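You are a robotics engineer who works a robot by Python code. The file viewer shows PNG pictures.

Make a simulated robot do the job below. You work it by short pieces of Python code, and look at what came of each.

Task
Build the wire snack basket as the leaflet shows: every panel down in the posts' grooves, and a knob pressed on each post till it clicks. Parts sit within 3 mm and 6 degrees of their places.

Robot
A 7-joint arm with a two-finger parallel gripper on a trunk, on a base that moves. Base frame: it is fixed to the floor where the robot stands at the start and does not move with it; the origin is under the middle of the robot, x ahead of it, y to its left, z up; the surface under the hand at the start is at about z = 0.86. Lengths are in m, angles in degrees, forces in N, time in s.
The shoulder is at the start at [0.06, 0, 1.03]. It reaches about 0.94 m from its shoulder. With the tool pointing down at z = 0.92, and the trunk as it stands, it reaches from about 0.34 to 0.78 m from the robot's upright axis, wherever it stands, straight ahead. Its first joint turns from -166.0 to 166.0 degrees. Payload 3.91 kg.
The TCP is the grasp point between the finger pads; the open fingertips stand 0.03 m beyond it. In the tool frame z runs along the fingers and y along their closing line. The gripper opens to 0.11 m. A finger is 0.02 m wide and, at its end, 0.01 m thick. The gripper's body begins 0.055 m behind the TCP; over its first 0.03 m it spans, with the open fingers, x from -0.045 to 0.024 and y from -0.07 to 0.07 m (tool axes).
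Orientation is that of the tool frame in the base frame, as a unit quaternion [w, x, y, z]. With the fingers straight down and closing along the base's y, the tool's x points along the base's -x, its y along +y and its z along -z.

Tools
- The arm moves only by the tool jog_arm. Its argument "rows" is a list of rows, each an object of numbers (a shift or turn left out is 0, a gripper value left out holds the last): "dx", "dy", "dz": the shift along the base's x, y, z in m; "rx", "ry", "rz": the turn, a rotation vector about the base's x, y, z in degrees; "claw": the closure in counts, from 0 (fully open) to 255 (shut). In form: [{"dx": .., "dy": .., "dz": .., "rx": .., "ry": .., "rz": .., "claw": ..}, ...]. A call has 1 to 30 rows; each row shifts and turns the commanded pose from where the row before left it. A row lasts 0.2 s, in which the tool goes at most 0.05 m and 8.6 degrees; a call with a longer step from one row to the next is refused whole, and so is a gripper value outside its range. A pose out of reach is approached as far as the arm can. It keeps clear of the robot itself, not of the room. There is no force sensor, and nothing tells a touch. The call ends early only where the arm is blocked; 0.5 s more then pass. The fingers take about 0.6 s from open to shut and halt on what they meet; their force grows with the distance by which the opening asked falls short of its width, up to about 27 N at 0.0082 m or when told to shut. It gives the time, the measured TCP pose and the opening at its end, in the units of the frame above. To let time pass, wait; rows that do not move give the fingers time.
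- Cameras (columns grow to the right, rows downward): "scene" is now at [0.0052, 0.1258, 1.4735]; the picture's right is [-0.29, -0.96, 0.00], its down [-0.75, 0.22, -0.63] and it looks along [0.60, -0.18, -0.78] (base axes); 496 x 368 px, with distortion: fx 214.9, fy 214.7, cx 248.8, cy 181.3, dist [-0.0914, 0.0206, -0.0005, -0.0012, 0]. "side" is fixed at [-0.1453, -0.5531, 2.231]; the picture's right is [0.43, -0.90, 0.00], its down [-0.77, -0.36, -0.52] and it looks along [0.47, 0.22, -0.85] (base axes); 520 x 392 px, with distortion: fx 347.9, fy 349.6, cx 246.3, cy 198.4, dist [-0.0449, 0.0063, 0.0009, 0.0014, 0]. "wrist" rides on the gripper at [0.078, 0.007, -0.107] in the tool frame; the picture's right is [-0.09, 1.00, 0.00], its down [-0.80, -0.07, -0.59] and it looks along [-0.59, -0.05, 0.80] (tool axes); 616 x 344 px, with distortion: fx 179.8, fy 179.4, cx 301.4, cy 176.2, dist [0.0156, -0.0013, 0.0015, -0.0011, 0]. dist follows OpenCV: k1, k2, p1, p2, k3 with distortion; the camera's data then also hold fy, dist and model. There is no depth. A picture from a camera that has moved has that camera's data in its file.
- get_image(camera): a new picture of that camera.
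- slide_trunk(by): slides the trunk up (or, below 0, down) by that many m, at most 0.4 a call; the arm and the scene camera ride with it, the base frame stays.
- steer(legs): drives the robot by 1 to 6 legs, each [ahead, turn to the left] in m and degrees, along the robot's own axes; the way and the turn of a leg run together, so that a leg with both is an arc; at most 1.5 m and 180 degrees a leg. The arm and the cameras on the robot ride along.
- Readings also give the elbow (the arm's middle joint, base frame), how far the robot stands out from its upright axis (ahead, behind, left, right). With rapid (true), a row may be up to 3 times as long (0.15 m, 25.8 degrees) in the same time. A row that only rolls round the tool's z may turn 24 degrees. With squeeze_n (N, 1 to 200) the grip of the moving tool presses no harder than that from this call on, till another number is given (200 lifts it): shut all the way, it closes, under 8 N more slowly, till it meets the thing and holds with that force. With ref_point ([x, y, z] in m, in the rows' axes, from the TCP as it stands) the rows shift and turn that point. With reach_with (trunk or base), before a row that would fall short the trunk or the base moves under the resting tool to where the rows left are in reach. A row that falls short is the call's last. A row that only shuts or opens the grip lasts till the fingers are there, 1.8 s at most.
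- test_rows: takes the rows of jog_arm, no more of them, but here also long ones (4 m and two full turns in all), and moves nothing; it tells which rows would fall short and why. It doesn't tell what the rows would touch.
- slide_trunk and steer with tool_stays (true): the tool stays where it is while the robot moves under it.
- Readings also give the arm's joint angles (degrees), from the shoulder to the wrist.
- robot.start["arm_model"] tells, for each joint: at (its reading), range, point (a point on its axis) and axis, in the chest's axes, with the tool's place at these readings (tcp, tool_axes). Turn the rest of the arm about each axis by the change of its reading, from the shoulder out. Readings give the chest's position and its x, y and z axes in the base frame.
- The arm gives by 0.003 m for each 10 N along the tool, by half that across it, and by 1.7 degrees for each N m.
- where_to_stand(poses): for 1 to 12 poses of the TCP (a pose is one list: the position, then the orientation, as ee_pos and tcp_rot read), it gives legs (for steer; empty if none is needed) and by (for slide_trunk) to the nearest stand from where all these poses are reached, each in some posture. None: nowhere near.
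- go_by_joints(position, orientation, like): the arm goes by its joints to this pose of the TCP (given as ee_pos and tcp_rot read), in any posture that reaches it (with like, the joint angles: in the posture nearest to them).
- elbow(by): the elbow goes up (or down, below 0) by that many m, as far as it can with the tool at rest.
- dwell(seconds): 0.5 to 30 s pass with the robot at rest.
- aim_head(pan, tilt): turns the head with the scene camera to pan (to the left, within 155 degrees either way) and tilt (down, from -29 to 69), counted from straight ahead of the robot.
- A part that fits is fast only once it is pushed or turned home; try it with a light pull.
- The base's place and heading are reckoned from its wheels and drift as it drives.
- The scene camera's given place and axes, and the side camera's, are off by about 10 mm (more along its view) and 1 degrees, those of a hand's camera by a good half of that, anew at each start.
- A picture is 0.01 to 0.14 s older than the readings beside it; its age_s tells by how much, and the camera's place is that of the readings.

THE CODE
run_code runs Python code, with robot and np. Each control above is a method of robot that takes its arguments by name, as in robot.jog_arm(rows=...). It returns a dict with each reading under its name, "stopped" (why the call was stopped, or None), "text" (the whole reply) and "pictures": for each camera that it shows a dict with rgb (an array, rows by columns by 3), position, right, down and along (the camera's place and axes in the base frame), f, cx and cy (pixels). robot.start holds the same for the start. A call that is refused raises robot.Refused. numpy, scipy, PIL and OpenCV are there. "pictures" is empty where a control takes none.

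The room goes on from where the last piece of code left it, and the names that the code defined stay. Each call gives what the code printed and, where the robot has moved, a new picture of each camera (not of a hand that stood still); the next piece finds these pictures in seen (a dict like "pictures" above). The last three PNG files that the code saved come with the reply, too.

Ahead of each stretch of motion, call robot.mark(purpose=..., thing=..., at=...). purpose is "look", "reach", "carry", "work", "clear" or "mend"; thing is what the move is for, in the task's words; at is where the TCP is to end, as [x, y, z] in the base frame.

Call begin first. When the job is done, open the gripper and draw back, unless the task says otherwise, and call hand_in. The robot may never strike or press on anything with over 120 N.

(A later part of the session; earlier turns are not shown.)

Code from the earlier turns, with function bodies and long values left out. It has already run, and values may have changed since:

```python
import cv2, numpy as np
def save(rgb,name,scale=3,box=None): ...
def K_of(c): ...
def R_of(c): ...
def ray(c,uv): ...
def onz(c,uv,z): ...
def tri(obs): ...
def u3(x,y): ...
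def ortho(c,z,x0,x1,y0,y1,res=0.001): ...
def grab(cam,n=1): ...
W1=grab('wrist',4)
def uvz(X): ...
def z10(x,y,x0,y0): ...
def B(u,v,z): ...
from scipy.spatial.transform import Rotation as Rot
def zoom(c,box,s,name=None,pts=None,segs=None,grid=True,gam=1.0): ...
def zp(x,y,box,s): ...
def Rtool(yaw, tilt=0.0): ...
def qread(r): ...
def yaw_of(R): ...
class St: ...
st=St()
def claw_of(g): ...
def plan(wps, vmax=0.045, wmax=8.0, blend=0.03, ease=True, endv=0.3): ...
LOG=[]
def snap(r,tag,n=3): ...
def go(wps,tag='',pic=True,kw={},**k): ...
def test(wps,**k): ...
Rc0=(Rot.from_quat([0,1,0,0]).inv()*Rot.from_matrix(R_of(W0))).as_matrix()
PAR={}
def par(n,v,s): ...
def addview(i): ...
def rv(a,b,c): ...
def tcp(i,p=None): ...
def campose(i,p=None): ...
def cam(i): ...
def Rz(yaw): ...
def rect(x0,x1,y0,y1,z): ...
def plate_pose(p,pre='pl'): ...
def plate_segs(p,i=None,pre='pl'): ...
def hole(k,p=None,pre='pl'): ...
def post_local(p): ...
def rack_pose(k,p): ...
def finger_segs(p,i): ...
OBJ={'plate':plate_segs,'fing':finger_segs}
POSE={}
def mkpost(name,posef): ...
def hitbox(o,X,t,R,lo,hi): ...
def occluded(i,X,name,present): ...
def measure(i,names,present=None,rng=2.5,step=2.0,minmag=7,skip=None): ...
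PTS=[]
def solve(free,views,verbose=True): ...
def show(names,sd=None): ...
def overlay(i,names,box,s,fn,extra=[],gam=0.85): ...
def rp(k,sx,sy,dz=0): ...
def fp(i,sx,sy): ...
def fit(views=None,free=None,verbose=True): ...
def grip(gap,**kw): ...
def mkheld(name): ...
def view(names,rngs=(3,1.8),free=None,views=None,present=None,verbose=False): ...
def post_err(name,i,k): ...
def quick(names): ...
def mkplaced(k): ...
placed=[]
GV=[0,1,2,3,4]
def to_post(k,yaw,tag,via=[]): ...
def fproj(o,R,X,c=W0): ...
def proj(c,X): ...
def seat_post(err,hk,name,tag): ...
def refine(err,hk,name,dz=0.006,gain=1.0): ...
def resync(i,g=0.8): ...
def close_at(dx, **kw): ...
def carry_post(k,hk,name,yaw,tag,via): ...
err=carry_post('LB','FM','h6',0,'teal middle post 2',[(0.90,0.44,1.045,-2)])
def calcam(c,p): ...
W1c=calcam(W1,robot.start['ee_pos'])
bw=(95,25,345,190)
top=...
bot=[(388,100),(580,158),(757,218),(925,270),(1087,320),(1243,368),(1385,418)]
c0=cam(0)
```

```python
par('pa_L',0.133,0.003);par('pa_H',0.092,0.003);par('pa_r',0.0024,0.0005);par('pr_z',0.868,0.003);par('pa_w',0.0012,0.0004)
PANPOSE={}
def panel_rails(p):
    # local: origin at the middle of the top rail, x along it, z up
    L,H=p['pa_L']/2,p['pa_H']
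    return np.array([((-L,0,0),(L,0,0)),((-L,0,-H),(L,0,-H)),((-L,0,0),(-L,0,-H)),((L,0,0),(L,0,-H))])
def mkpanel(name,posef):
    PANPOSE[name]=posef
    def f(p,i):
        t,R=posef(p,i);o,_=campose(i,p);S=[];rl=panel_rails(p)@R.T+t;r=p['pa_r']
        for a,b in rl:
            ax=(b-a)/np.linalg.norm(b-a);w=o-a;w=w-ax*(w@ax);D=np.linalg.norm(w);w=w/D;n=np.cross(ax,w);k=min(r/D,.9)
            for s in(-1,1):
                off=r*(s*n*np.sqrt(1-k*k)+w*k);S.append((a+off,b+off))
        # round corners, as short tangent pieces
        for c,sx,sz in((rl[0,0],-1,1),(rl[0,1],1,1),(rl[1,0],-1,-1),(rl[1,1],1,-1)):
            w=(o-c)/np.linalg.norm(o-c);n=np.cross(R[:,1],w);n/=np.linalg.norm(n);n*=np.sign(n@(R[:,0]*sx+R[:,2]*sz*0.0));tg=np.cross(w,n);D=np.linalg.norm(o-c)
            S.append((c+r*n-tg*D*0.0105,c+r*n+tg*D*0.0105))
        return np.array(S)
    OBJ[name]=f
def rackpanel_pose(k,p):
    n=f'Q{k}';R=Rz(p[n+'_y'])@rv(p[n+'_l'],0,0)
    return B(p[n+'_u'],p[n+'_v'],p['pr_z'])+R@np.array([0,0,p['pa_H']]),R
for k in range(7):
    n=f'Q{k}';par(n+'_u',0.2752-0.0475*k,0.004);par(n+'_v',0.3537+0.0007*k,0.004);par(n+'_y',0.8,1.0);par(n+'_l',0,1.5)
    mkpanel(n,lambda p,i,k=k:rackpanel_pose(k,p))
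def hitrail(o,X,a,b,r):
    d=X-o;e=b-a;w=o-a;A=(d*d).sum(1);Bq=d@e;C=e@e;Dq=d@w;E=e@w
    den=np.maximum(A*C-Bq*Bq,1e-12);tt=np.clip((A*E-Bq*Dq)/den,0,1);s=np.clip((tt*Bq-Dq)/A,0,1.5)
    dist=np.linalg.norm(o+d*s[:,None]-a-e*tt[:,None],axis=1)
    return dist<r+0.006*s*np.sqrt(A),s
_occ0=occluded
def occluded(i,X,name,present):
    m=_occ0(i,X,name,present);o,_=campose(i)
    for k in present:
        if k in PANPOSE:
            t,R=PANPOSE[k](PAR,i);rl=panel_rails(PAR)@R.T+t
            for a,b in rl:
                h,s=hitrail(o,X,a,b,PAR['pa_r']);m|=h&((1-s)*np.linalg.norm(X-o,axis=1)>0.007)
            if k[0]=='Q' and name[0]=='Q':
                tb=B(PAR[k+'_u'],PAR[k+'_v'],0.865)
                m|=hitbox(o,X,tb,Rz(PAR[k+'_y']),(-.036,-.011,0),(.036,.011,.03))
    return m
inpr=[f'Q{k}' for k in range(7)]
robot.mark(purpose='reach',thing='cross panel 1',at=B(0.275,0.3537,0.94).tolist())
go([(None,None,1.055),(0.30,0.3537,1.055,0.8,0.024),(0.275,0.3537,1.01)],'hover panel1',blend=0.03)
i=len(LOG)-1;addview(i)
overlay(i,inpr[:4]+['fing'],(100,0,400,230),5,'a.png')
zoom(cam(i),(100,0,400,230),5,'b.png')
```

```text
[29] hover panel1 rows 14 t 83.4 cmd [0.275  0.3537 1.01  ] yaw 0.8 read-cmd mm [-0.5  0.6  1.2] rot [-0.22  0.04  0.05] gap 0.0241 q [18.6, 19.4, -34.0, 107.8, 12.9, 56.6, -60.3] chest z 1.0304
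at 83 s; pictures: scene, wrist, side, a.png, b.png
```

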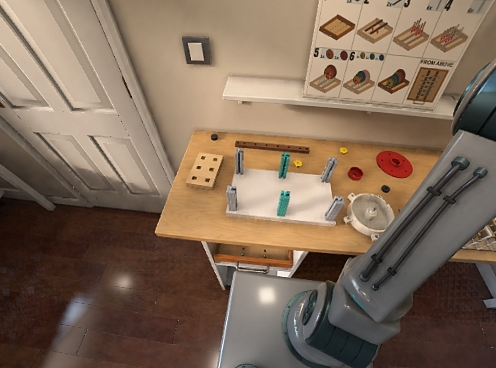

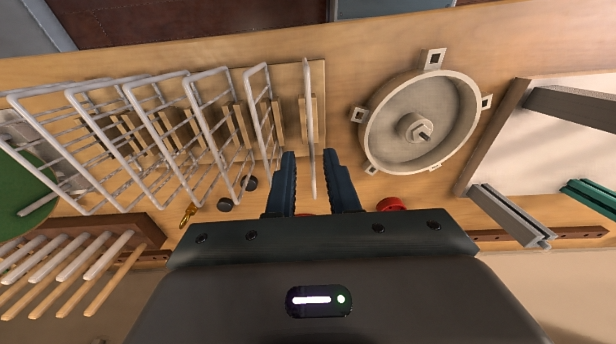

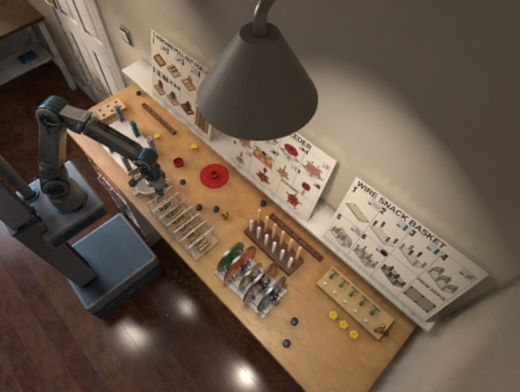

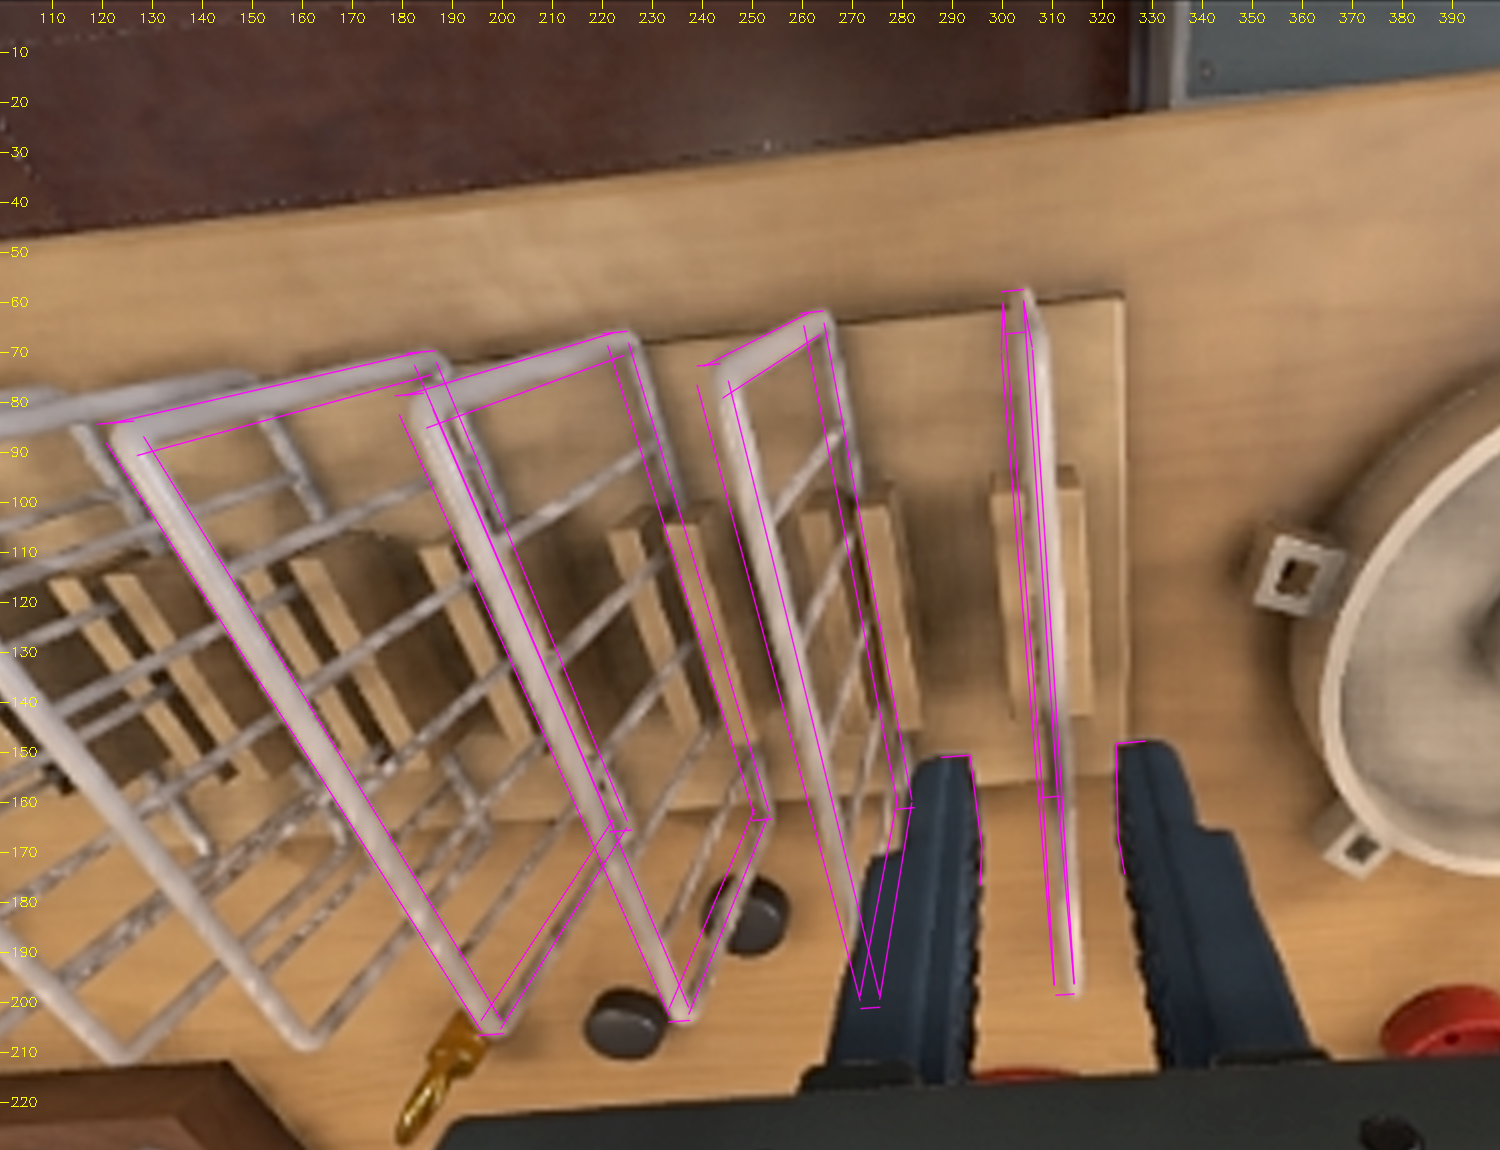

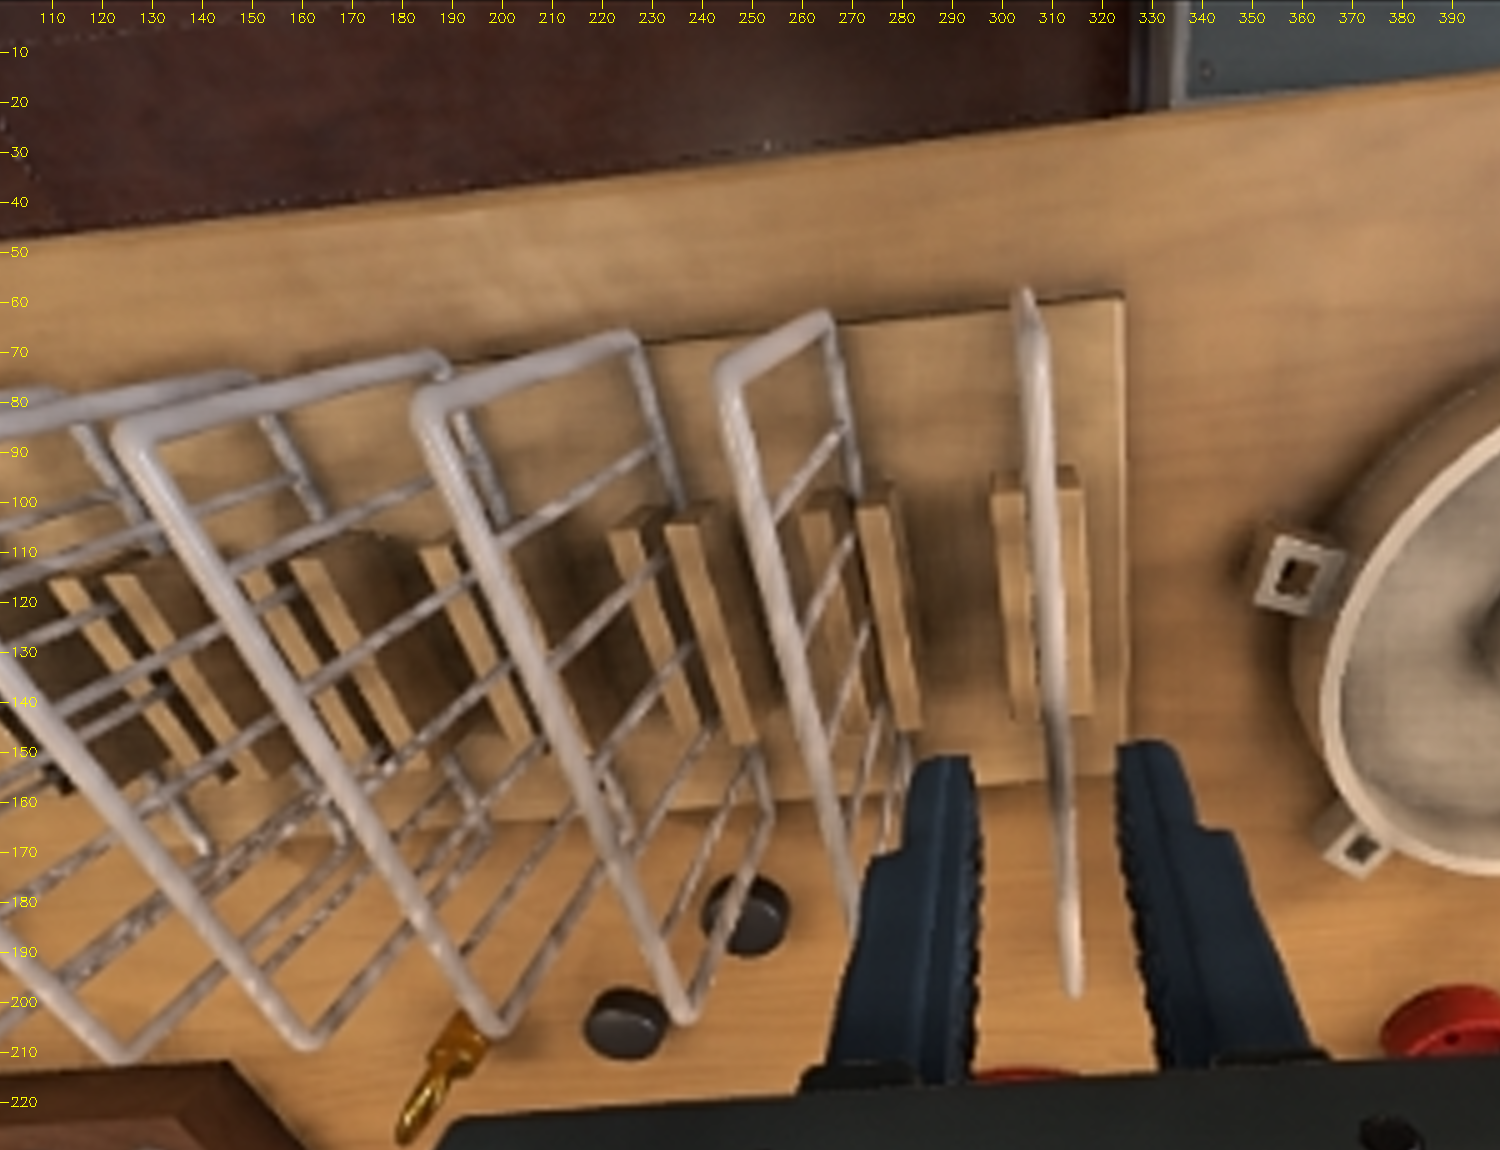

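```python
bx=(100,0,400,230)
def qp(k,sx,dz):
    def f(p):
        t,R=rackpanel_pose(k,p); return t+R@np.array([sx*p['pa_L']/2,0,-dz*p['pa_H']])
    return f
for k,sx,dz,px in [(0,-1,1,(1024,297)),(0,-1,0,(1035,345)),(0,1,0,(1073,990)),(1,-1,1,(822,321)),(1,-1,0,(728,381)),(2,-1,1,(627,341)),(2,-1,0,(428,410)),(2,1,0,(686,1013)),(2,1,1,(765,815)),(3,-1,1,(436,362)),(3,-1,0,(131,440)),(3,1,0,(500,1026)),(4,1,0,(310,1042)),(4,-1,1,(245,382)),(5,1,0,(124,1056))]:
    PTS.append((29,qp(k,sx,dz),np.array(zp(*px,bx,5)),.5))
for k,sx,dz,px in [(0,-1,1,(53.5,86)),(0,1,1,(110.3,150.6)),(1,1,1,(90.3,153)),(2,1,1,(71.5,155.5)),(0,1,0,(66,175)),(1,1,0,(41.5,177.6)),(2,1,0,(19,180.3))]:
    PTS.append((0,qp(k,sx,dz),np.array(px),.5))
GV.append(29)
measure(29,['plate','fing']+placed,rng=2)
sd=fit(GV,None,False);PTS.clear()
for rng in(2.2,1.5):
    measure(29,['plate','fing']+placed+inpr,rng=rng);measure(0,inpr[:3],present=inpr,rng=rng);sd=fit(GV,None,False)
show(['pa_L','pa_H','pa_r','pr_z'],sd)
for k in range(7): show([f'Q{k}_'+a for a in 'uvyl'],sd)
print(uvz(tcp(29)[0])-LOG[29]['cmd'][:3])
overlay(29,inpr+['fing'],(0,30,340,230),5,'a.png')
for n in placed: show([n+'_'+a for a in('du','dv','rx','ry','y')],sd)
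```

```text
pa_L 133.73±0.21, pa_H 94.60±0.24, pa_r 2.17±0.02, pr_z 869.72±0.56
Q0_u 277.60±0.46, Q0_v 353.39±0.40, Q0_y 0.76±0.10, Q0_l -0.02±0.21
Q1_u 230.30±0.42, Q1_v 353.90±0.41, Q1_y 0.62±0.13, Q1_l 0.04±0.13
Q2_u 183.43±0.44, Q2_v 354.32±0.44, Q2_y 0.75±0.10, Q2_l 0.19±0.14
Q3_u 135.47±0.52, Q3_v 355.33±0.47, Q3_y 0.56±0.11, Q3_l -0.24±0.19
Q4_u 88.42±0.57, Q4_v 356.05±0.50, Q4_y 0.39±0.12, Q4_l -0.22±0.18
Q5_u 41.92±0.64, Q5_v 356.67±0.53, Q5_y 0.31±0.13, Q5_l 0.28±0.22
Q6_u -6.48±0.72, Q6_v 357.51±0.57, Q6_y 0.16±0.19, Q6_l -0.57±0.24
[[-0.0006  0.0006  0.0015]]
PFL_du 0.50±0.17, PFL_dv -0.25±0.16, PFL_rx 0.08±0.11, PFL_ry -0.06±0.11, PFL_y -0.80±0.22
PFR_du 0.05±0.14, PFR_dv 0.16±0.11, PFR_rx 0.09±0.09, PFR_ry -0.07±0.09, PFR_y -0.10±0.17
PBR_du -0.22±0.30, PBR_dv -0.00±0.24, PBR_rx 0.12±0.37, PBR_ry -0.32±0.27, PBR_y -0.92±0.96
PBL_du 0.78±0.24, PBL_dv -0.17±0.15, PBL_rx 0.05±0.17, PBL_ry -0.38±0.10, PBL_y 2.84±0.23
PBM_du 0.30±0.28, PBM_dv 0.06±0.18, PBM_rx -0.38±0.44, PBM_ry -0.06±0.20, PBM_y -0.30±0.42
PFM_du 0.00±0.50, PFM_dv 0.00±0.50, PFM_rx 0.00±0.60, PFM_ry 0.00±0.60, PFM_y 0.00±1.50
at 83 s; pictures: a.png
```

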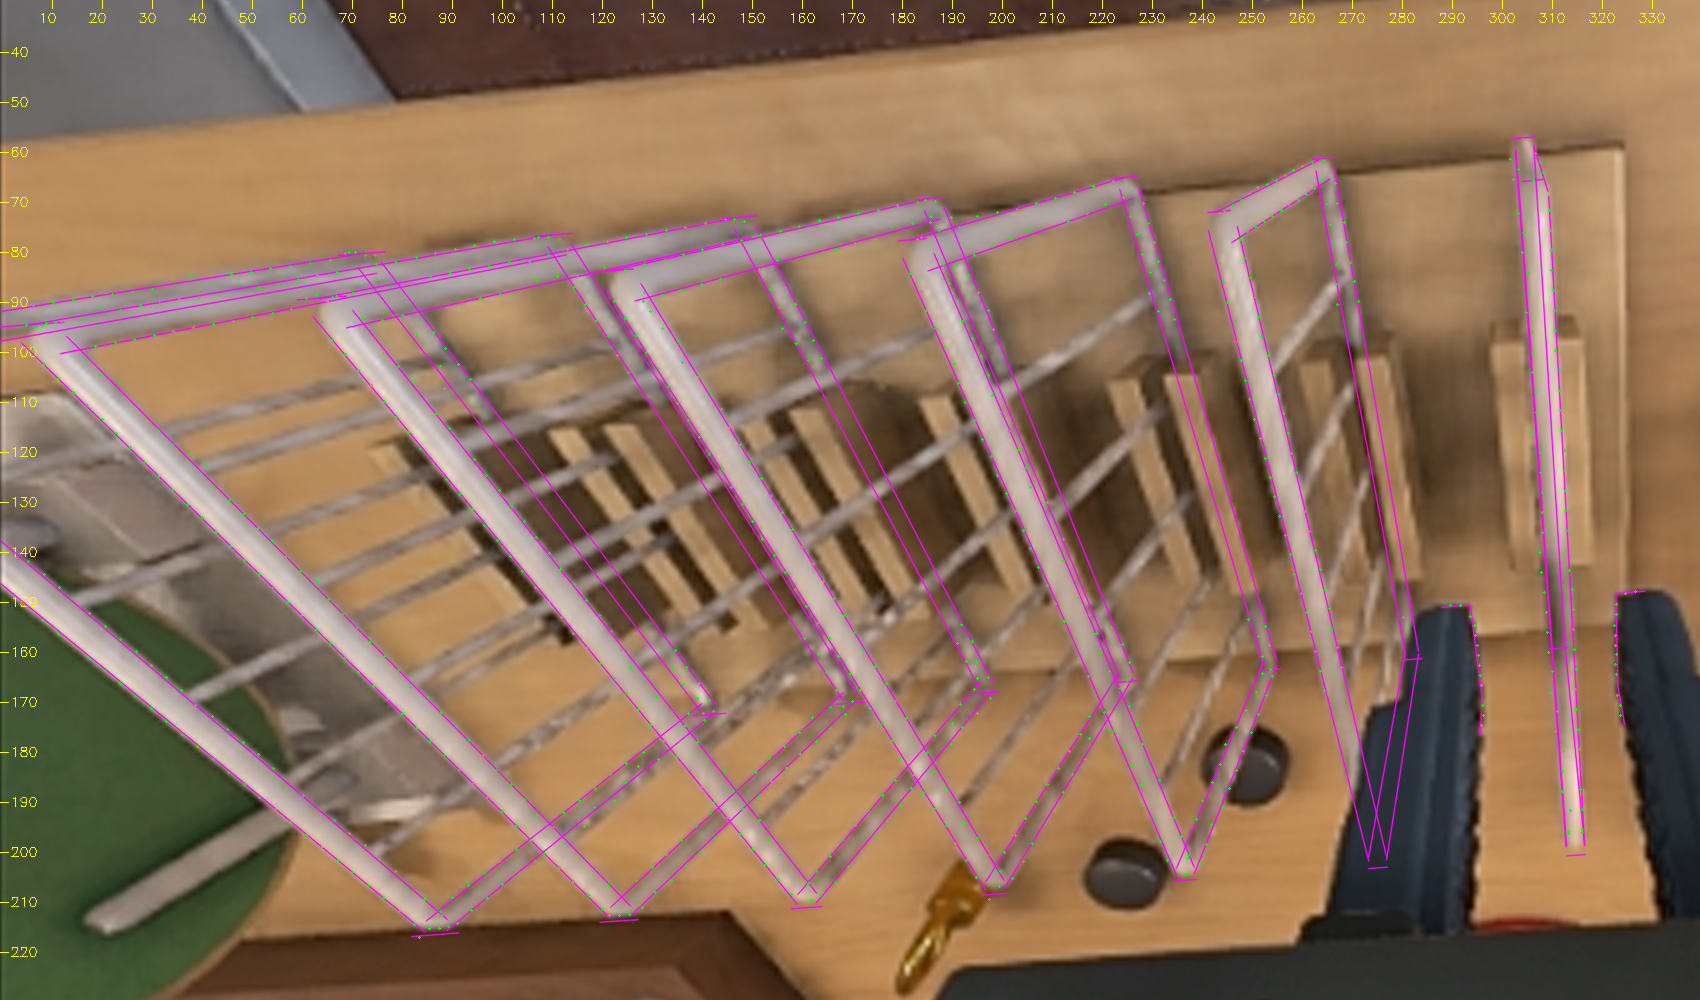

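```python
par('pa_c',0.002,0.002)
def mkpanel(name,posef):
    PANPOSE[name]=posef
    def f(p,i):
        t,R=posef(p,i);o,_=campose(i,p);S=[];rl=panel_rails(p)@R.T+t;r=p['pa_r'];rho=p['pa_c']
        for a,b in rl:
            ax=(b-a)/np.linalg.norm(b-a);w=o-a;w=w-ax*(w@ax);D=np.linalg.norm(w);w=w/D;n=np.cross(ax,w);k=min(r/D,.9)
            for s in(-1,1):
                off=r*(s*n*np.sqrt(1-k*k)+w*k);S.append((a+off+ax*0.003,b+off-ax*0.003))
        for c,sx,sz in((rl[0,0],-1,1),(rl[0,1],1,1),(rl[1,0],-1,-1),(rl[1,1],1,-1)):
            w=(o-c)/np.linalg.norm(o-c);n=np.cross(R[:,1],w);n/=np.linalg.norm(n);n*=np.sign(n@(R[:,0]*sx));tg=np.cross(w,n);D=np.linalg.norm(o-c)
            ins=rho*(abs(n@R[:,0])+abs(n@R[:,2])-1) if n@R[:,2]*sz>0 else 0
            S.append((c+(r-ins)*n-tg*D*0.0105,c+(r-ins)*n+tg*D*0.0105))
        return np.array(S)
    OBJ[name]=f
for k in range(7): mkpanel(f'Q{k}',lambda p,i,k=k:rackpanel_pose(k,p))
measure(29,['plate','fing']+placed+inpr,rng=2);measure(0,inpr[:3],present=inpr,rng=1.5);sd=fit(GV,None,False)
show(['pa_L','pa_H','pa_r','pr_z','pa_c'],sd)
resync(29,0.7)
t,R=rackpanel_pose(0,PAR);g=uvz(t)[0];print(g)
go([(g[0],g[1],0.985,PAR['Q0_y']),(g[0],g[1],g[2]-0.02)],'at panel1',vmax=0.022,blend=0.01)
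GV.append(len(LOG)-1)
i,sd=view(['plate','fing']+placed+inpr,views=GV,rngs=(2.5,1.5))
show(['pa_L','pa_H','pa_r','pr_z','pa_c']+['Q0_'+a for a in 'uvyl'],sd)
t,R=tcp(i);print('panel top in tool mm',1000*(rackpanel_pose(0,PAR)[0]-t)@R)
overlay(i,inpr[:3]+['fing'],(130,30,400,230),6,'a.png')
zoom(cam(i),(270,40,350,130),12,'b.png')
```

```text
pa_L 133.65±0.21, pa_H 94.74±0.26, pa_r 2.16±0.02, pr_z 869.74±0.56, pa_c 4.54±0.42
[0.2777 0.3533 0.9645]
[30] at panel1 rows 5 t 84.6 cmd [0.2777 0.3533 0.9445] yaw 0.7 read-cmd mm [-0.2 -0.4 -0.6] rot [-0.22  0.04  0.12] gap 0.0241 q [21.0, 24.6, -31.0, 113.0, 17.2, 46.8, -63.7] chest z 1.0304
view 30: fit-cmd mm [ 0.73  0.38 -0.94] fit-read [ 0.9   0.78 -0.36] res {'plate': 54, 'fing': 25, 'PFR': 19, 'PBR': 29, 'Q0': 66, 'Q1': 94, 'Q2': 122, 'Q3': 173, 'Q4': 99, 'Q5': 97, 'Q6': 44}
pa_L 133.86±0.19, pa_H 94.69±0.21, pa_r 2.25±0.01, pr_z 869.68±0.49, pa_c 4.80±0.31, Q0_u 277.16±0.35, Q0_v 353.09±0.36, Q0_y 0.69±0.09, Q0_l -0.03±0.13
panel top in tool mm [  0.5524  -1.157  -20.8326]
at 85 s; pictures: scene, wrist, side, a.png, b.png
```

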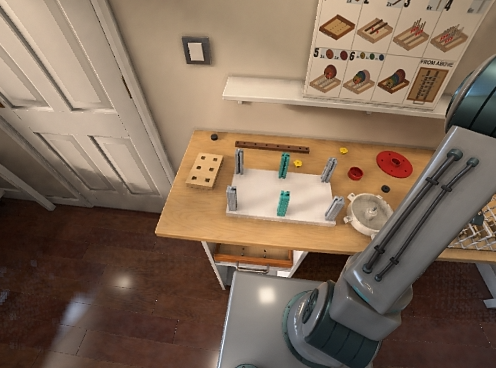

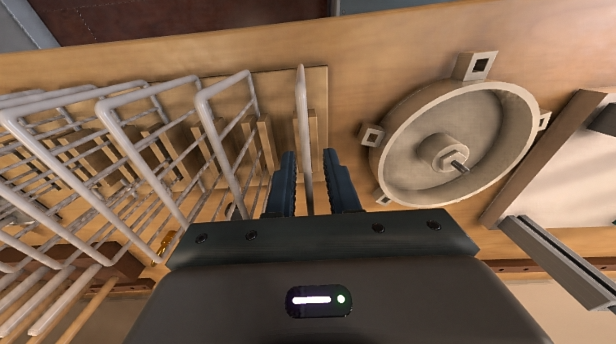

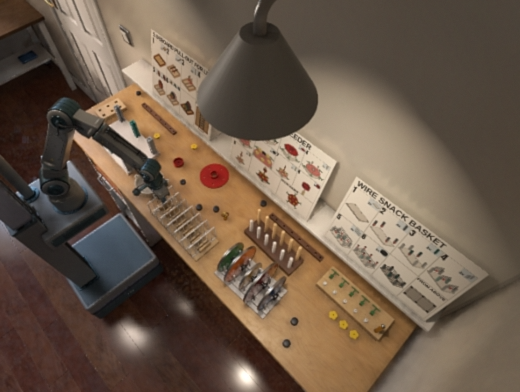

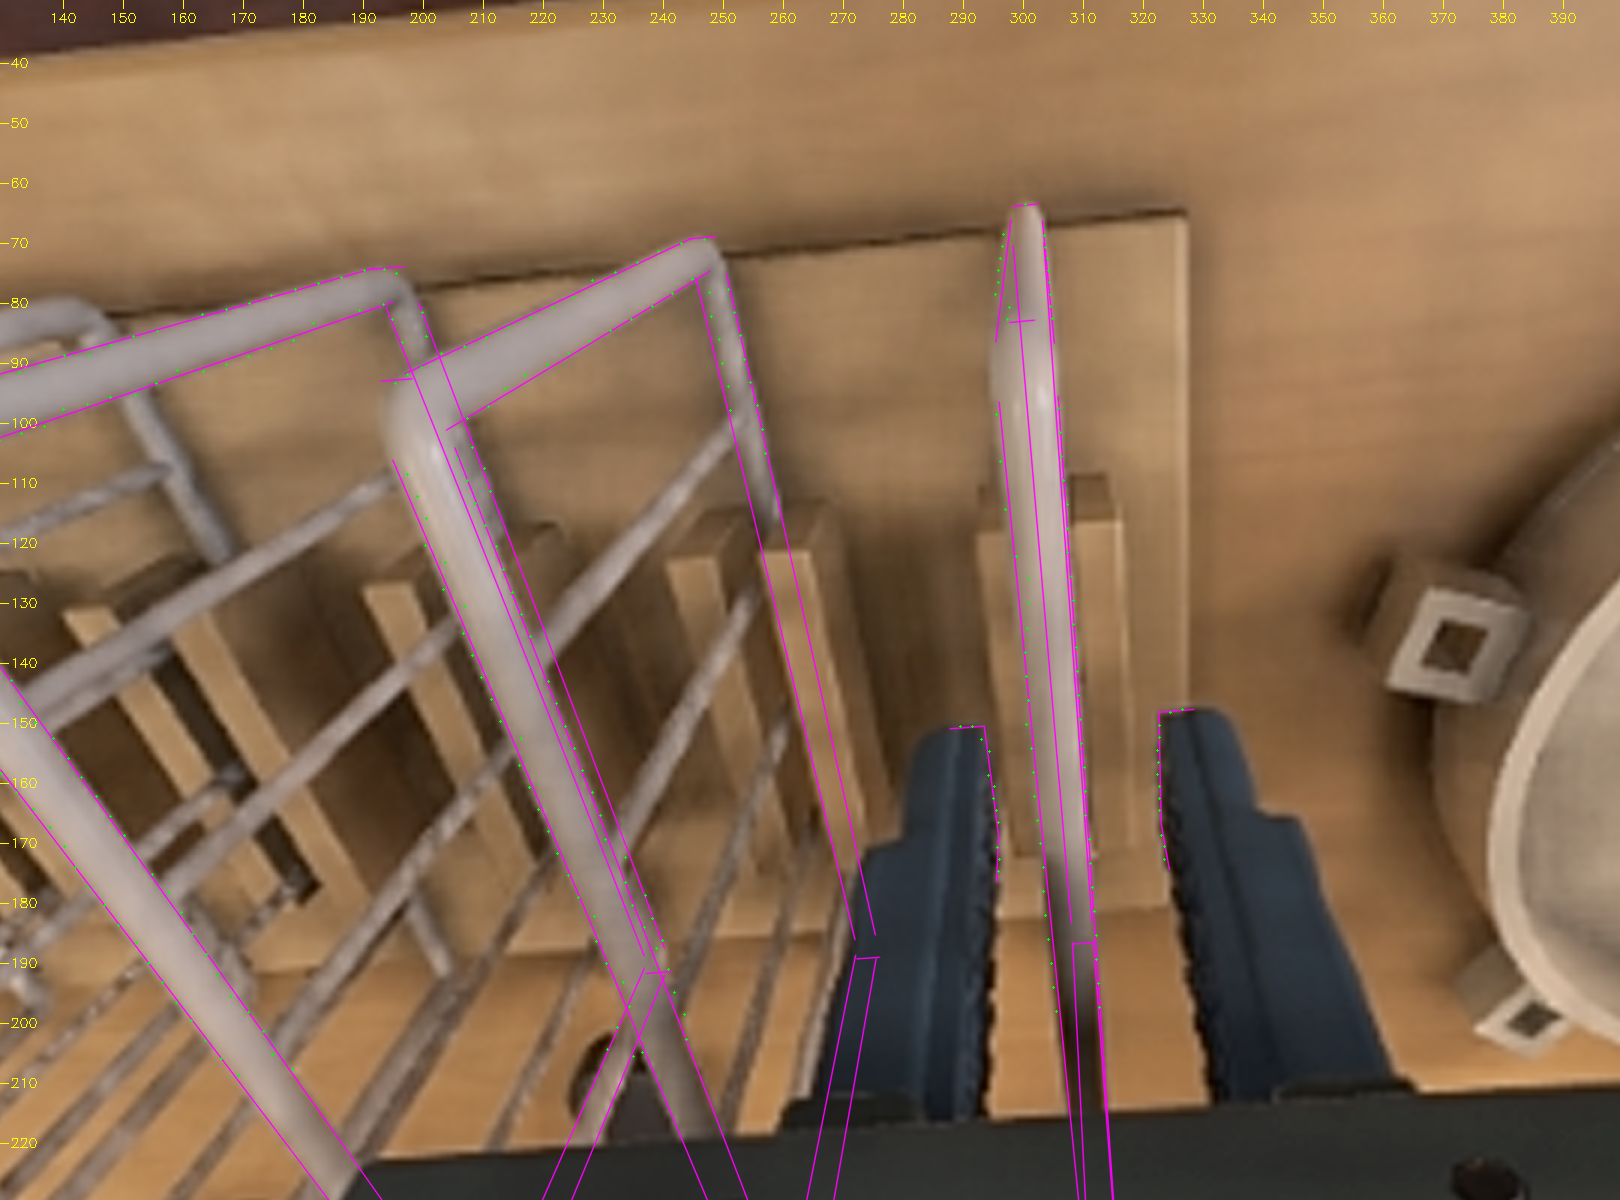

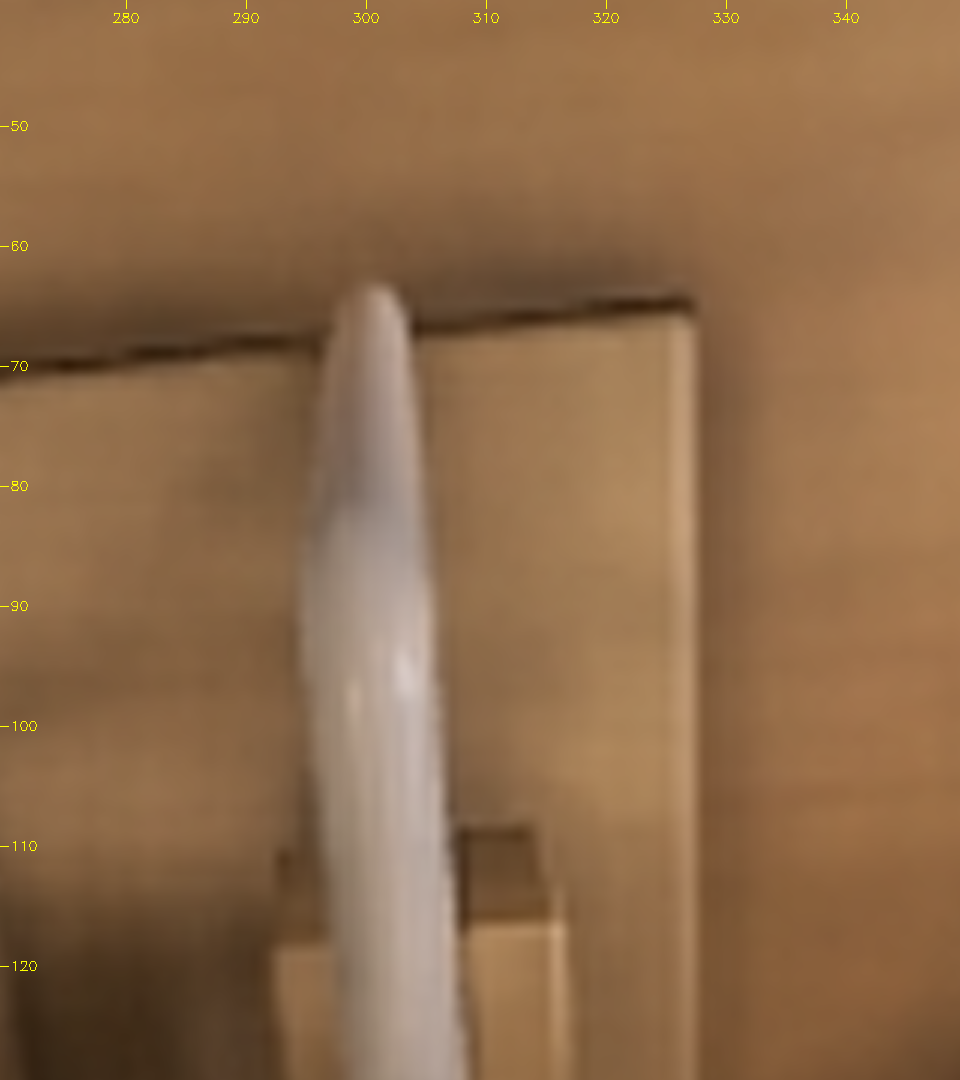

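```python
SLOT={'L':('FL','BL'),'M':('FM','BM'),'R':('FR','BR'),'FL':('FM','FL'),'FR':('FR','FM'),'BL':('BM','BL'),'BR':('BR','BM')}
def post_top(k,i=None): return POSE['P'+k](PAR,i)[0]
def mkheldpanel(name,rel,ry):
    for n,v,s in(('x',rel[0],0.0007),('y',0,0.0003),('z',rel[2],0.0005),('rx',0,1.0),('ry',ry,0.25),('rz',0,0.15)): par(name+'_'+n,v,s)
    def posef(p,i):
        t,R=tcp(i,p); return t+R@np.array([p[name+'_x'],p[name+'_y'],p[name+'_z']]),R@rv(p[name+'_rx'],p[name+'_ry'],p[name+'_rz'])@np.diag([-1.,1,-1])
    mkpanel(name,posef)
def panel_err(name,i,slot):
    t,R=PANPOSE[name](PAR,i);a,b=[post_top(k) for k in SLOT[slot]];m=(a+b)/2;ax=(b-a)/np.linalg.norm(b-a)
    if ax@R[:,0]<0: ax=-ax
    lat=np.cross([0,0,1],ax);bot=t-R[:,2]*PAR['pa_H']
    yw=np.degrees(np.arcsin(R[:,0]@lat));d=bot-m;hz=d[2]-PAR['pa_r']
    print(f"{name}: bottom along {d@ax*1000:.2f} across {d@lat*1000:.2f} | top along {(t-m)@ax*1000:.2f} across {(t-m)@lat*1000:.2f} | above post tops {hz*1000:.1f} yaw {yw:.2f} post dist {np.linalg.norm(b-a)*1000:.1f}")
    return uvz(d)[0],yw,hz,uvz(t-bot)[0]
laid=[]
def carry_panel(k,slot,name,yaw,tag,via):
    a,b=[post_top(q) for q in SLOT[slot]];m=uvz((a+b)/2)[0]
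    i0=len(LOG)-1; t,R=tcp(i0); tp,Rp=rackpanel_pose(k,PAR); d=tp-t
    zh=m[2]+0.018+PAR['pa_H']+PAR['pa_r']-d[2]
    wps=[(None,None,1.02)]+via+[(m[0],m[1],zh+0.035,yaw+PAR['pl_y']),(m[0],m[1],zh)]
    rows,T=plan(wps,blend=0.03); tx=robot.test_rows(rows=rows[:30])['text']
    if 'every row' not in tx: print(tx); return
    resync(i0,0.7)
    dx=close_at([d[0],d[1],0]); rel=(d-dx)@R
    ry=Rot.from_matrix(R.T@Rp@np.diag([-1.,1,-1])).as_rotvec(degrees=True)[1]
    robot.mark(purpose='carry',thing=tag,at=B(m[0],m[1],0.96).tolist())
    inpr.remove(f'Q{k}');mkheldpanel(name,rel,ry)
    go(wps,'over '+slot,blend=0.03)
    return look_panel(name,slot,(4,2.5,1.6))
def look_panel(name,slot,rngs=(2.5,1.6)):
    GV.append(len(LOG)-1)
    i,sd=view(['plate',name]+placed,present=[name]+placed+laid,views=GV,rngs=rngs)
    show([n for n in PAR if n.startswith(name)],sd)
    overlay(i,['plate',name]+placed,(240,20,380,220),6,'a.png')
    zoom(cam(i),(265,35,345,125),12,'b.png')
    return panel_err(name,i,slot)
err=carry_panel(0,'L','g1',0,'cross panel 1',[(0.42,0.385,1.115)])
```

```text
grip 0.0046 None
[31] over L rows 18 t 89.4 cmd [0.8594 0.4216 1.0776] yaw -0.1 read-cmd mm [ 1.1 -0.9  0.5] rot [ 0.07 -0.25 -0.21] gap 0.0046 q [-32.5, 11.6, 2.9, 103.0, -0.7, 65.4, 34.7] chest z 1.03
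view 31: fit-cmd mm [ 1.13 -0.89  0.7 ] fit-read [0.   0.06 0.15] res {'plate': 135, 'g1': 65, 'PFL': 34, 'PFR': 89, 'PBR': 58, 'PBL': 4, 'PBM': 62, 'PFM': 78}
g1_x 0.11±0.33, g1_y 0.19±0.11, g1_z -21.33±0.48, g1_rx 0.23±0.12, g1_ry 0.14±0.20, g1_rz -0.05±0.11
g1: bottom along -1.15 across 0.91 | top along -1.03 across 1.39 | above post tops 19.4 yaw -0.26 post dist 149.5
at 89 s; pictures: scene, wrist, side, a.png, b.png
```

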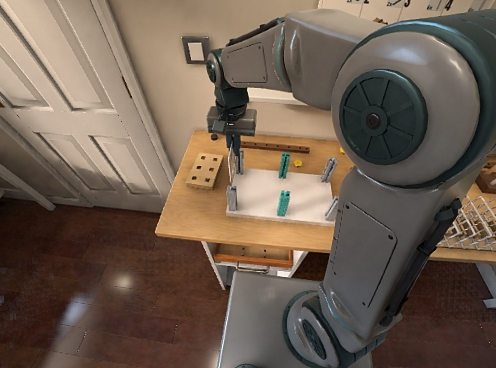

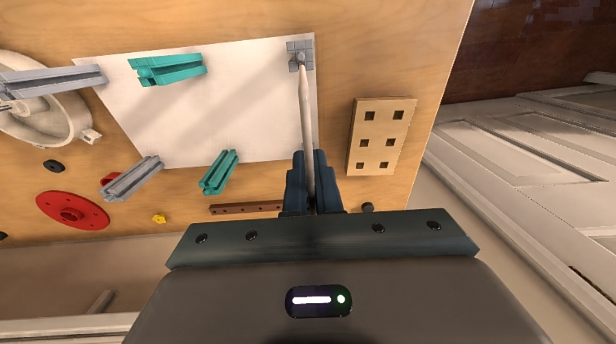

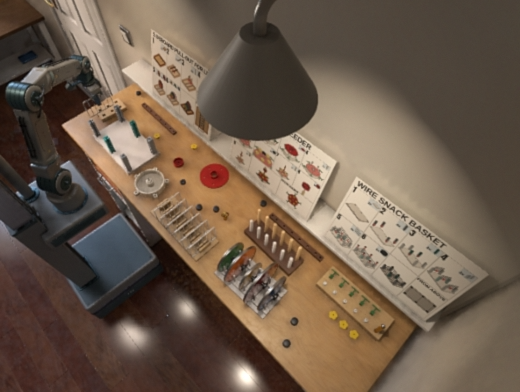

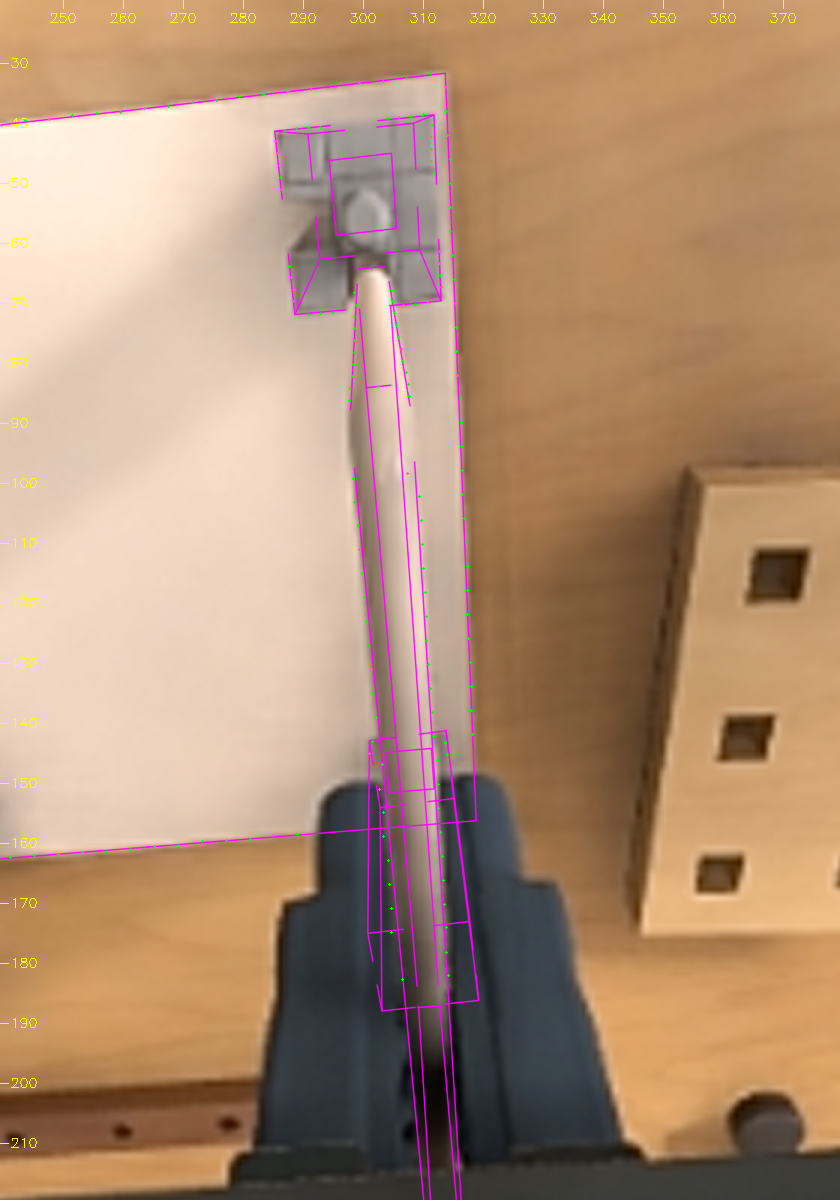

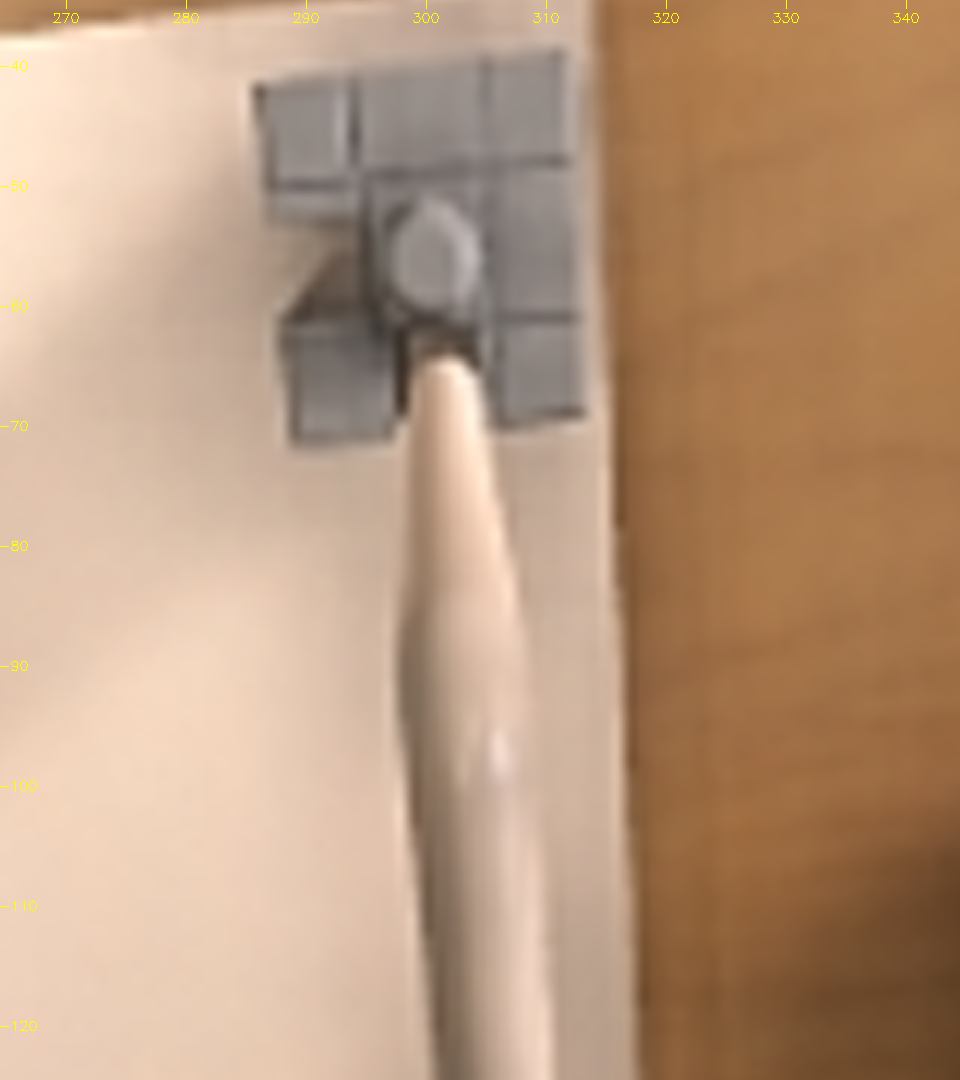

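```python
def align_panel(err,name,slot,h=0.003):
    resync(len(LOG)-1,0.7)
    d,yw,hz,lean=err
    go([(st.p[0]-d[0],st.p[1]-d[1],st.p[2]-0.005,st.yaw-yw),(None,None,st.p[2]-hz+h)],'align',vmax=0.008,blend=0.002)
    return look_panel(name,slot)
err=align_panel(err,'g1','L')
```

```text
[32] align rows 4 t 90.5 cmd [0.8593 0.4221 1.0617] yaw 0.2 read-cmd mm [ 1.5 -0.6 -0.1] rot [-0.02 -0.11 -0.14] gap 0.0046 q [-32.4, 12.5, 2.9, 104.6, -0.8, 63.0, 34.1] chest z 1.03
view 32: fit-cmd mm [ 0.68 -0.28  0.42] fit-read [-0.8   0.32  0.49] res {'plate': 137, 'g1': 64, 'PFL': 37, 'PFR': 72, 'PBR': 64, 'PBM': 44, 'PFM': 88}
g1_x 0.06±0.29, g1_y 0.23±0.09, g1_z -21.77±0.47, g1_rx 0.19±0.10, g1_ry 0.13±0.18, g1_rz -0.09±0.09
g1: bottom along -0.02 across 0.35 | top along 0.17 across 0.82 | above post tops 3.8 yaw 0.30 post dist 149.4
at 91 s; pictures: scene, wrist, side, a.png, b.png
```

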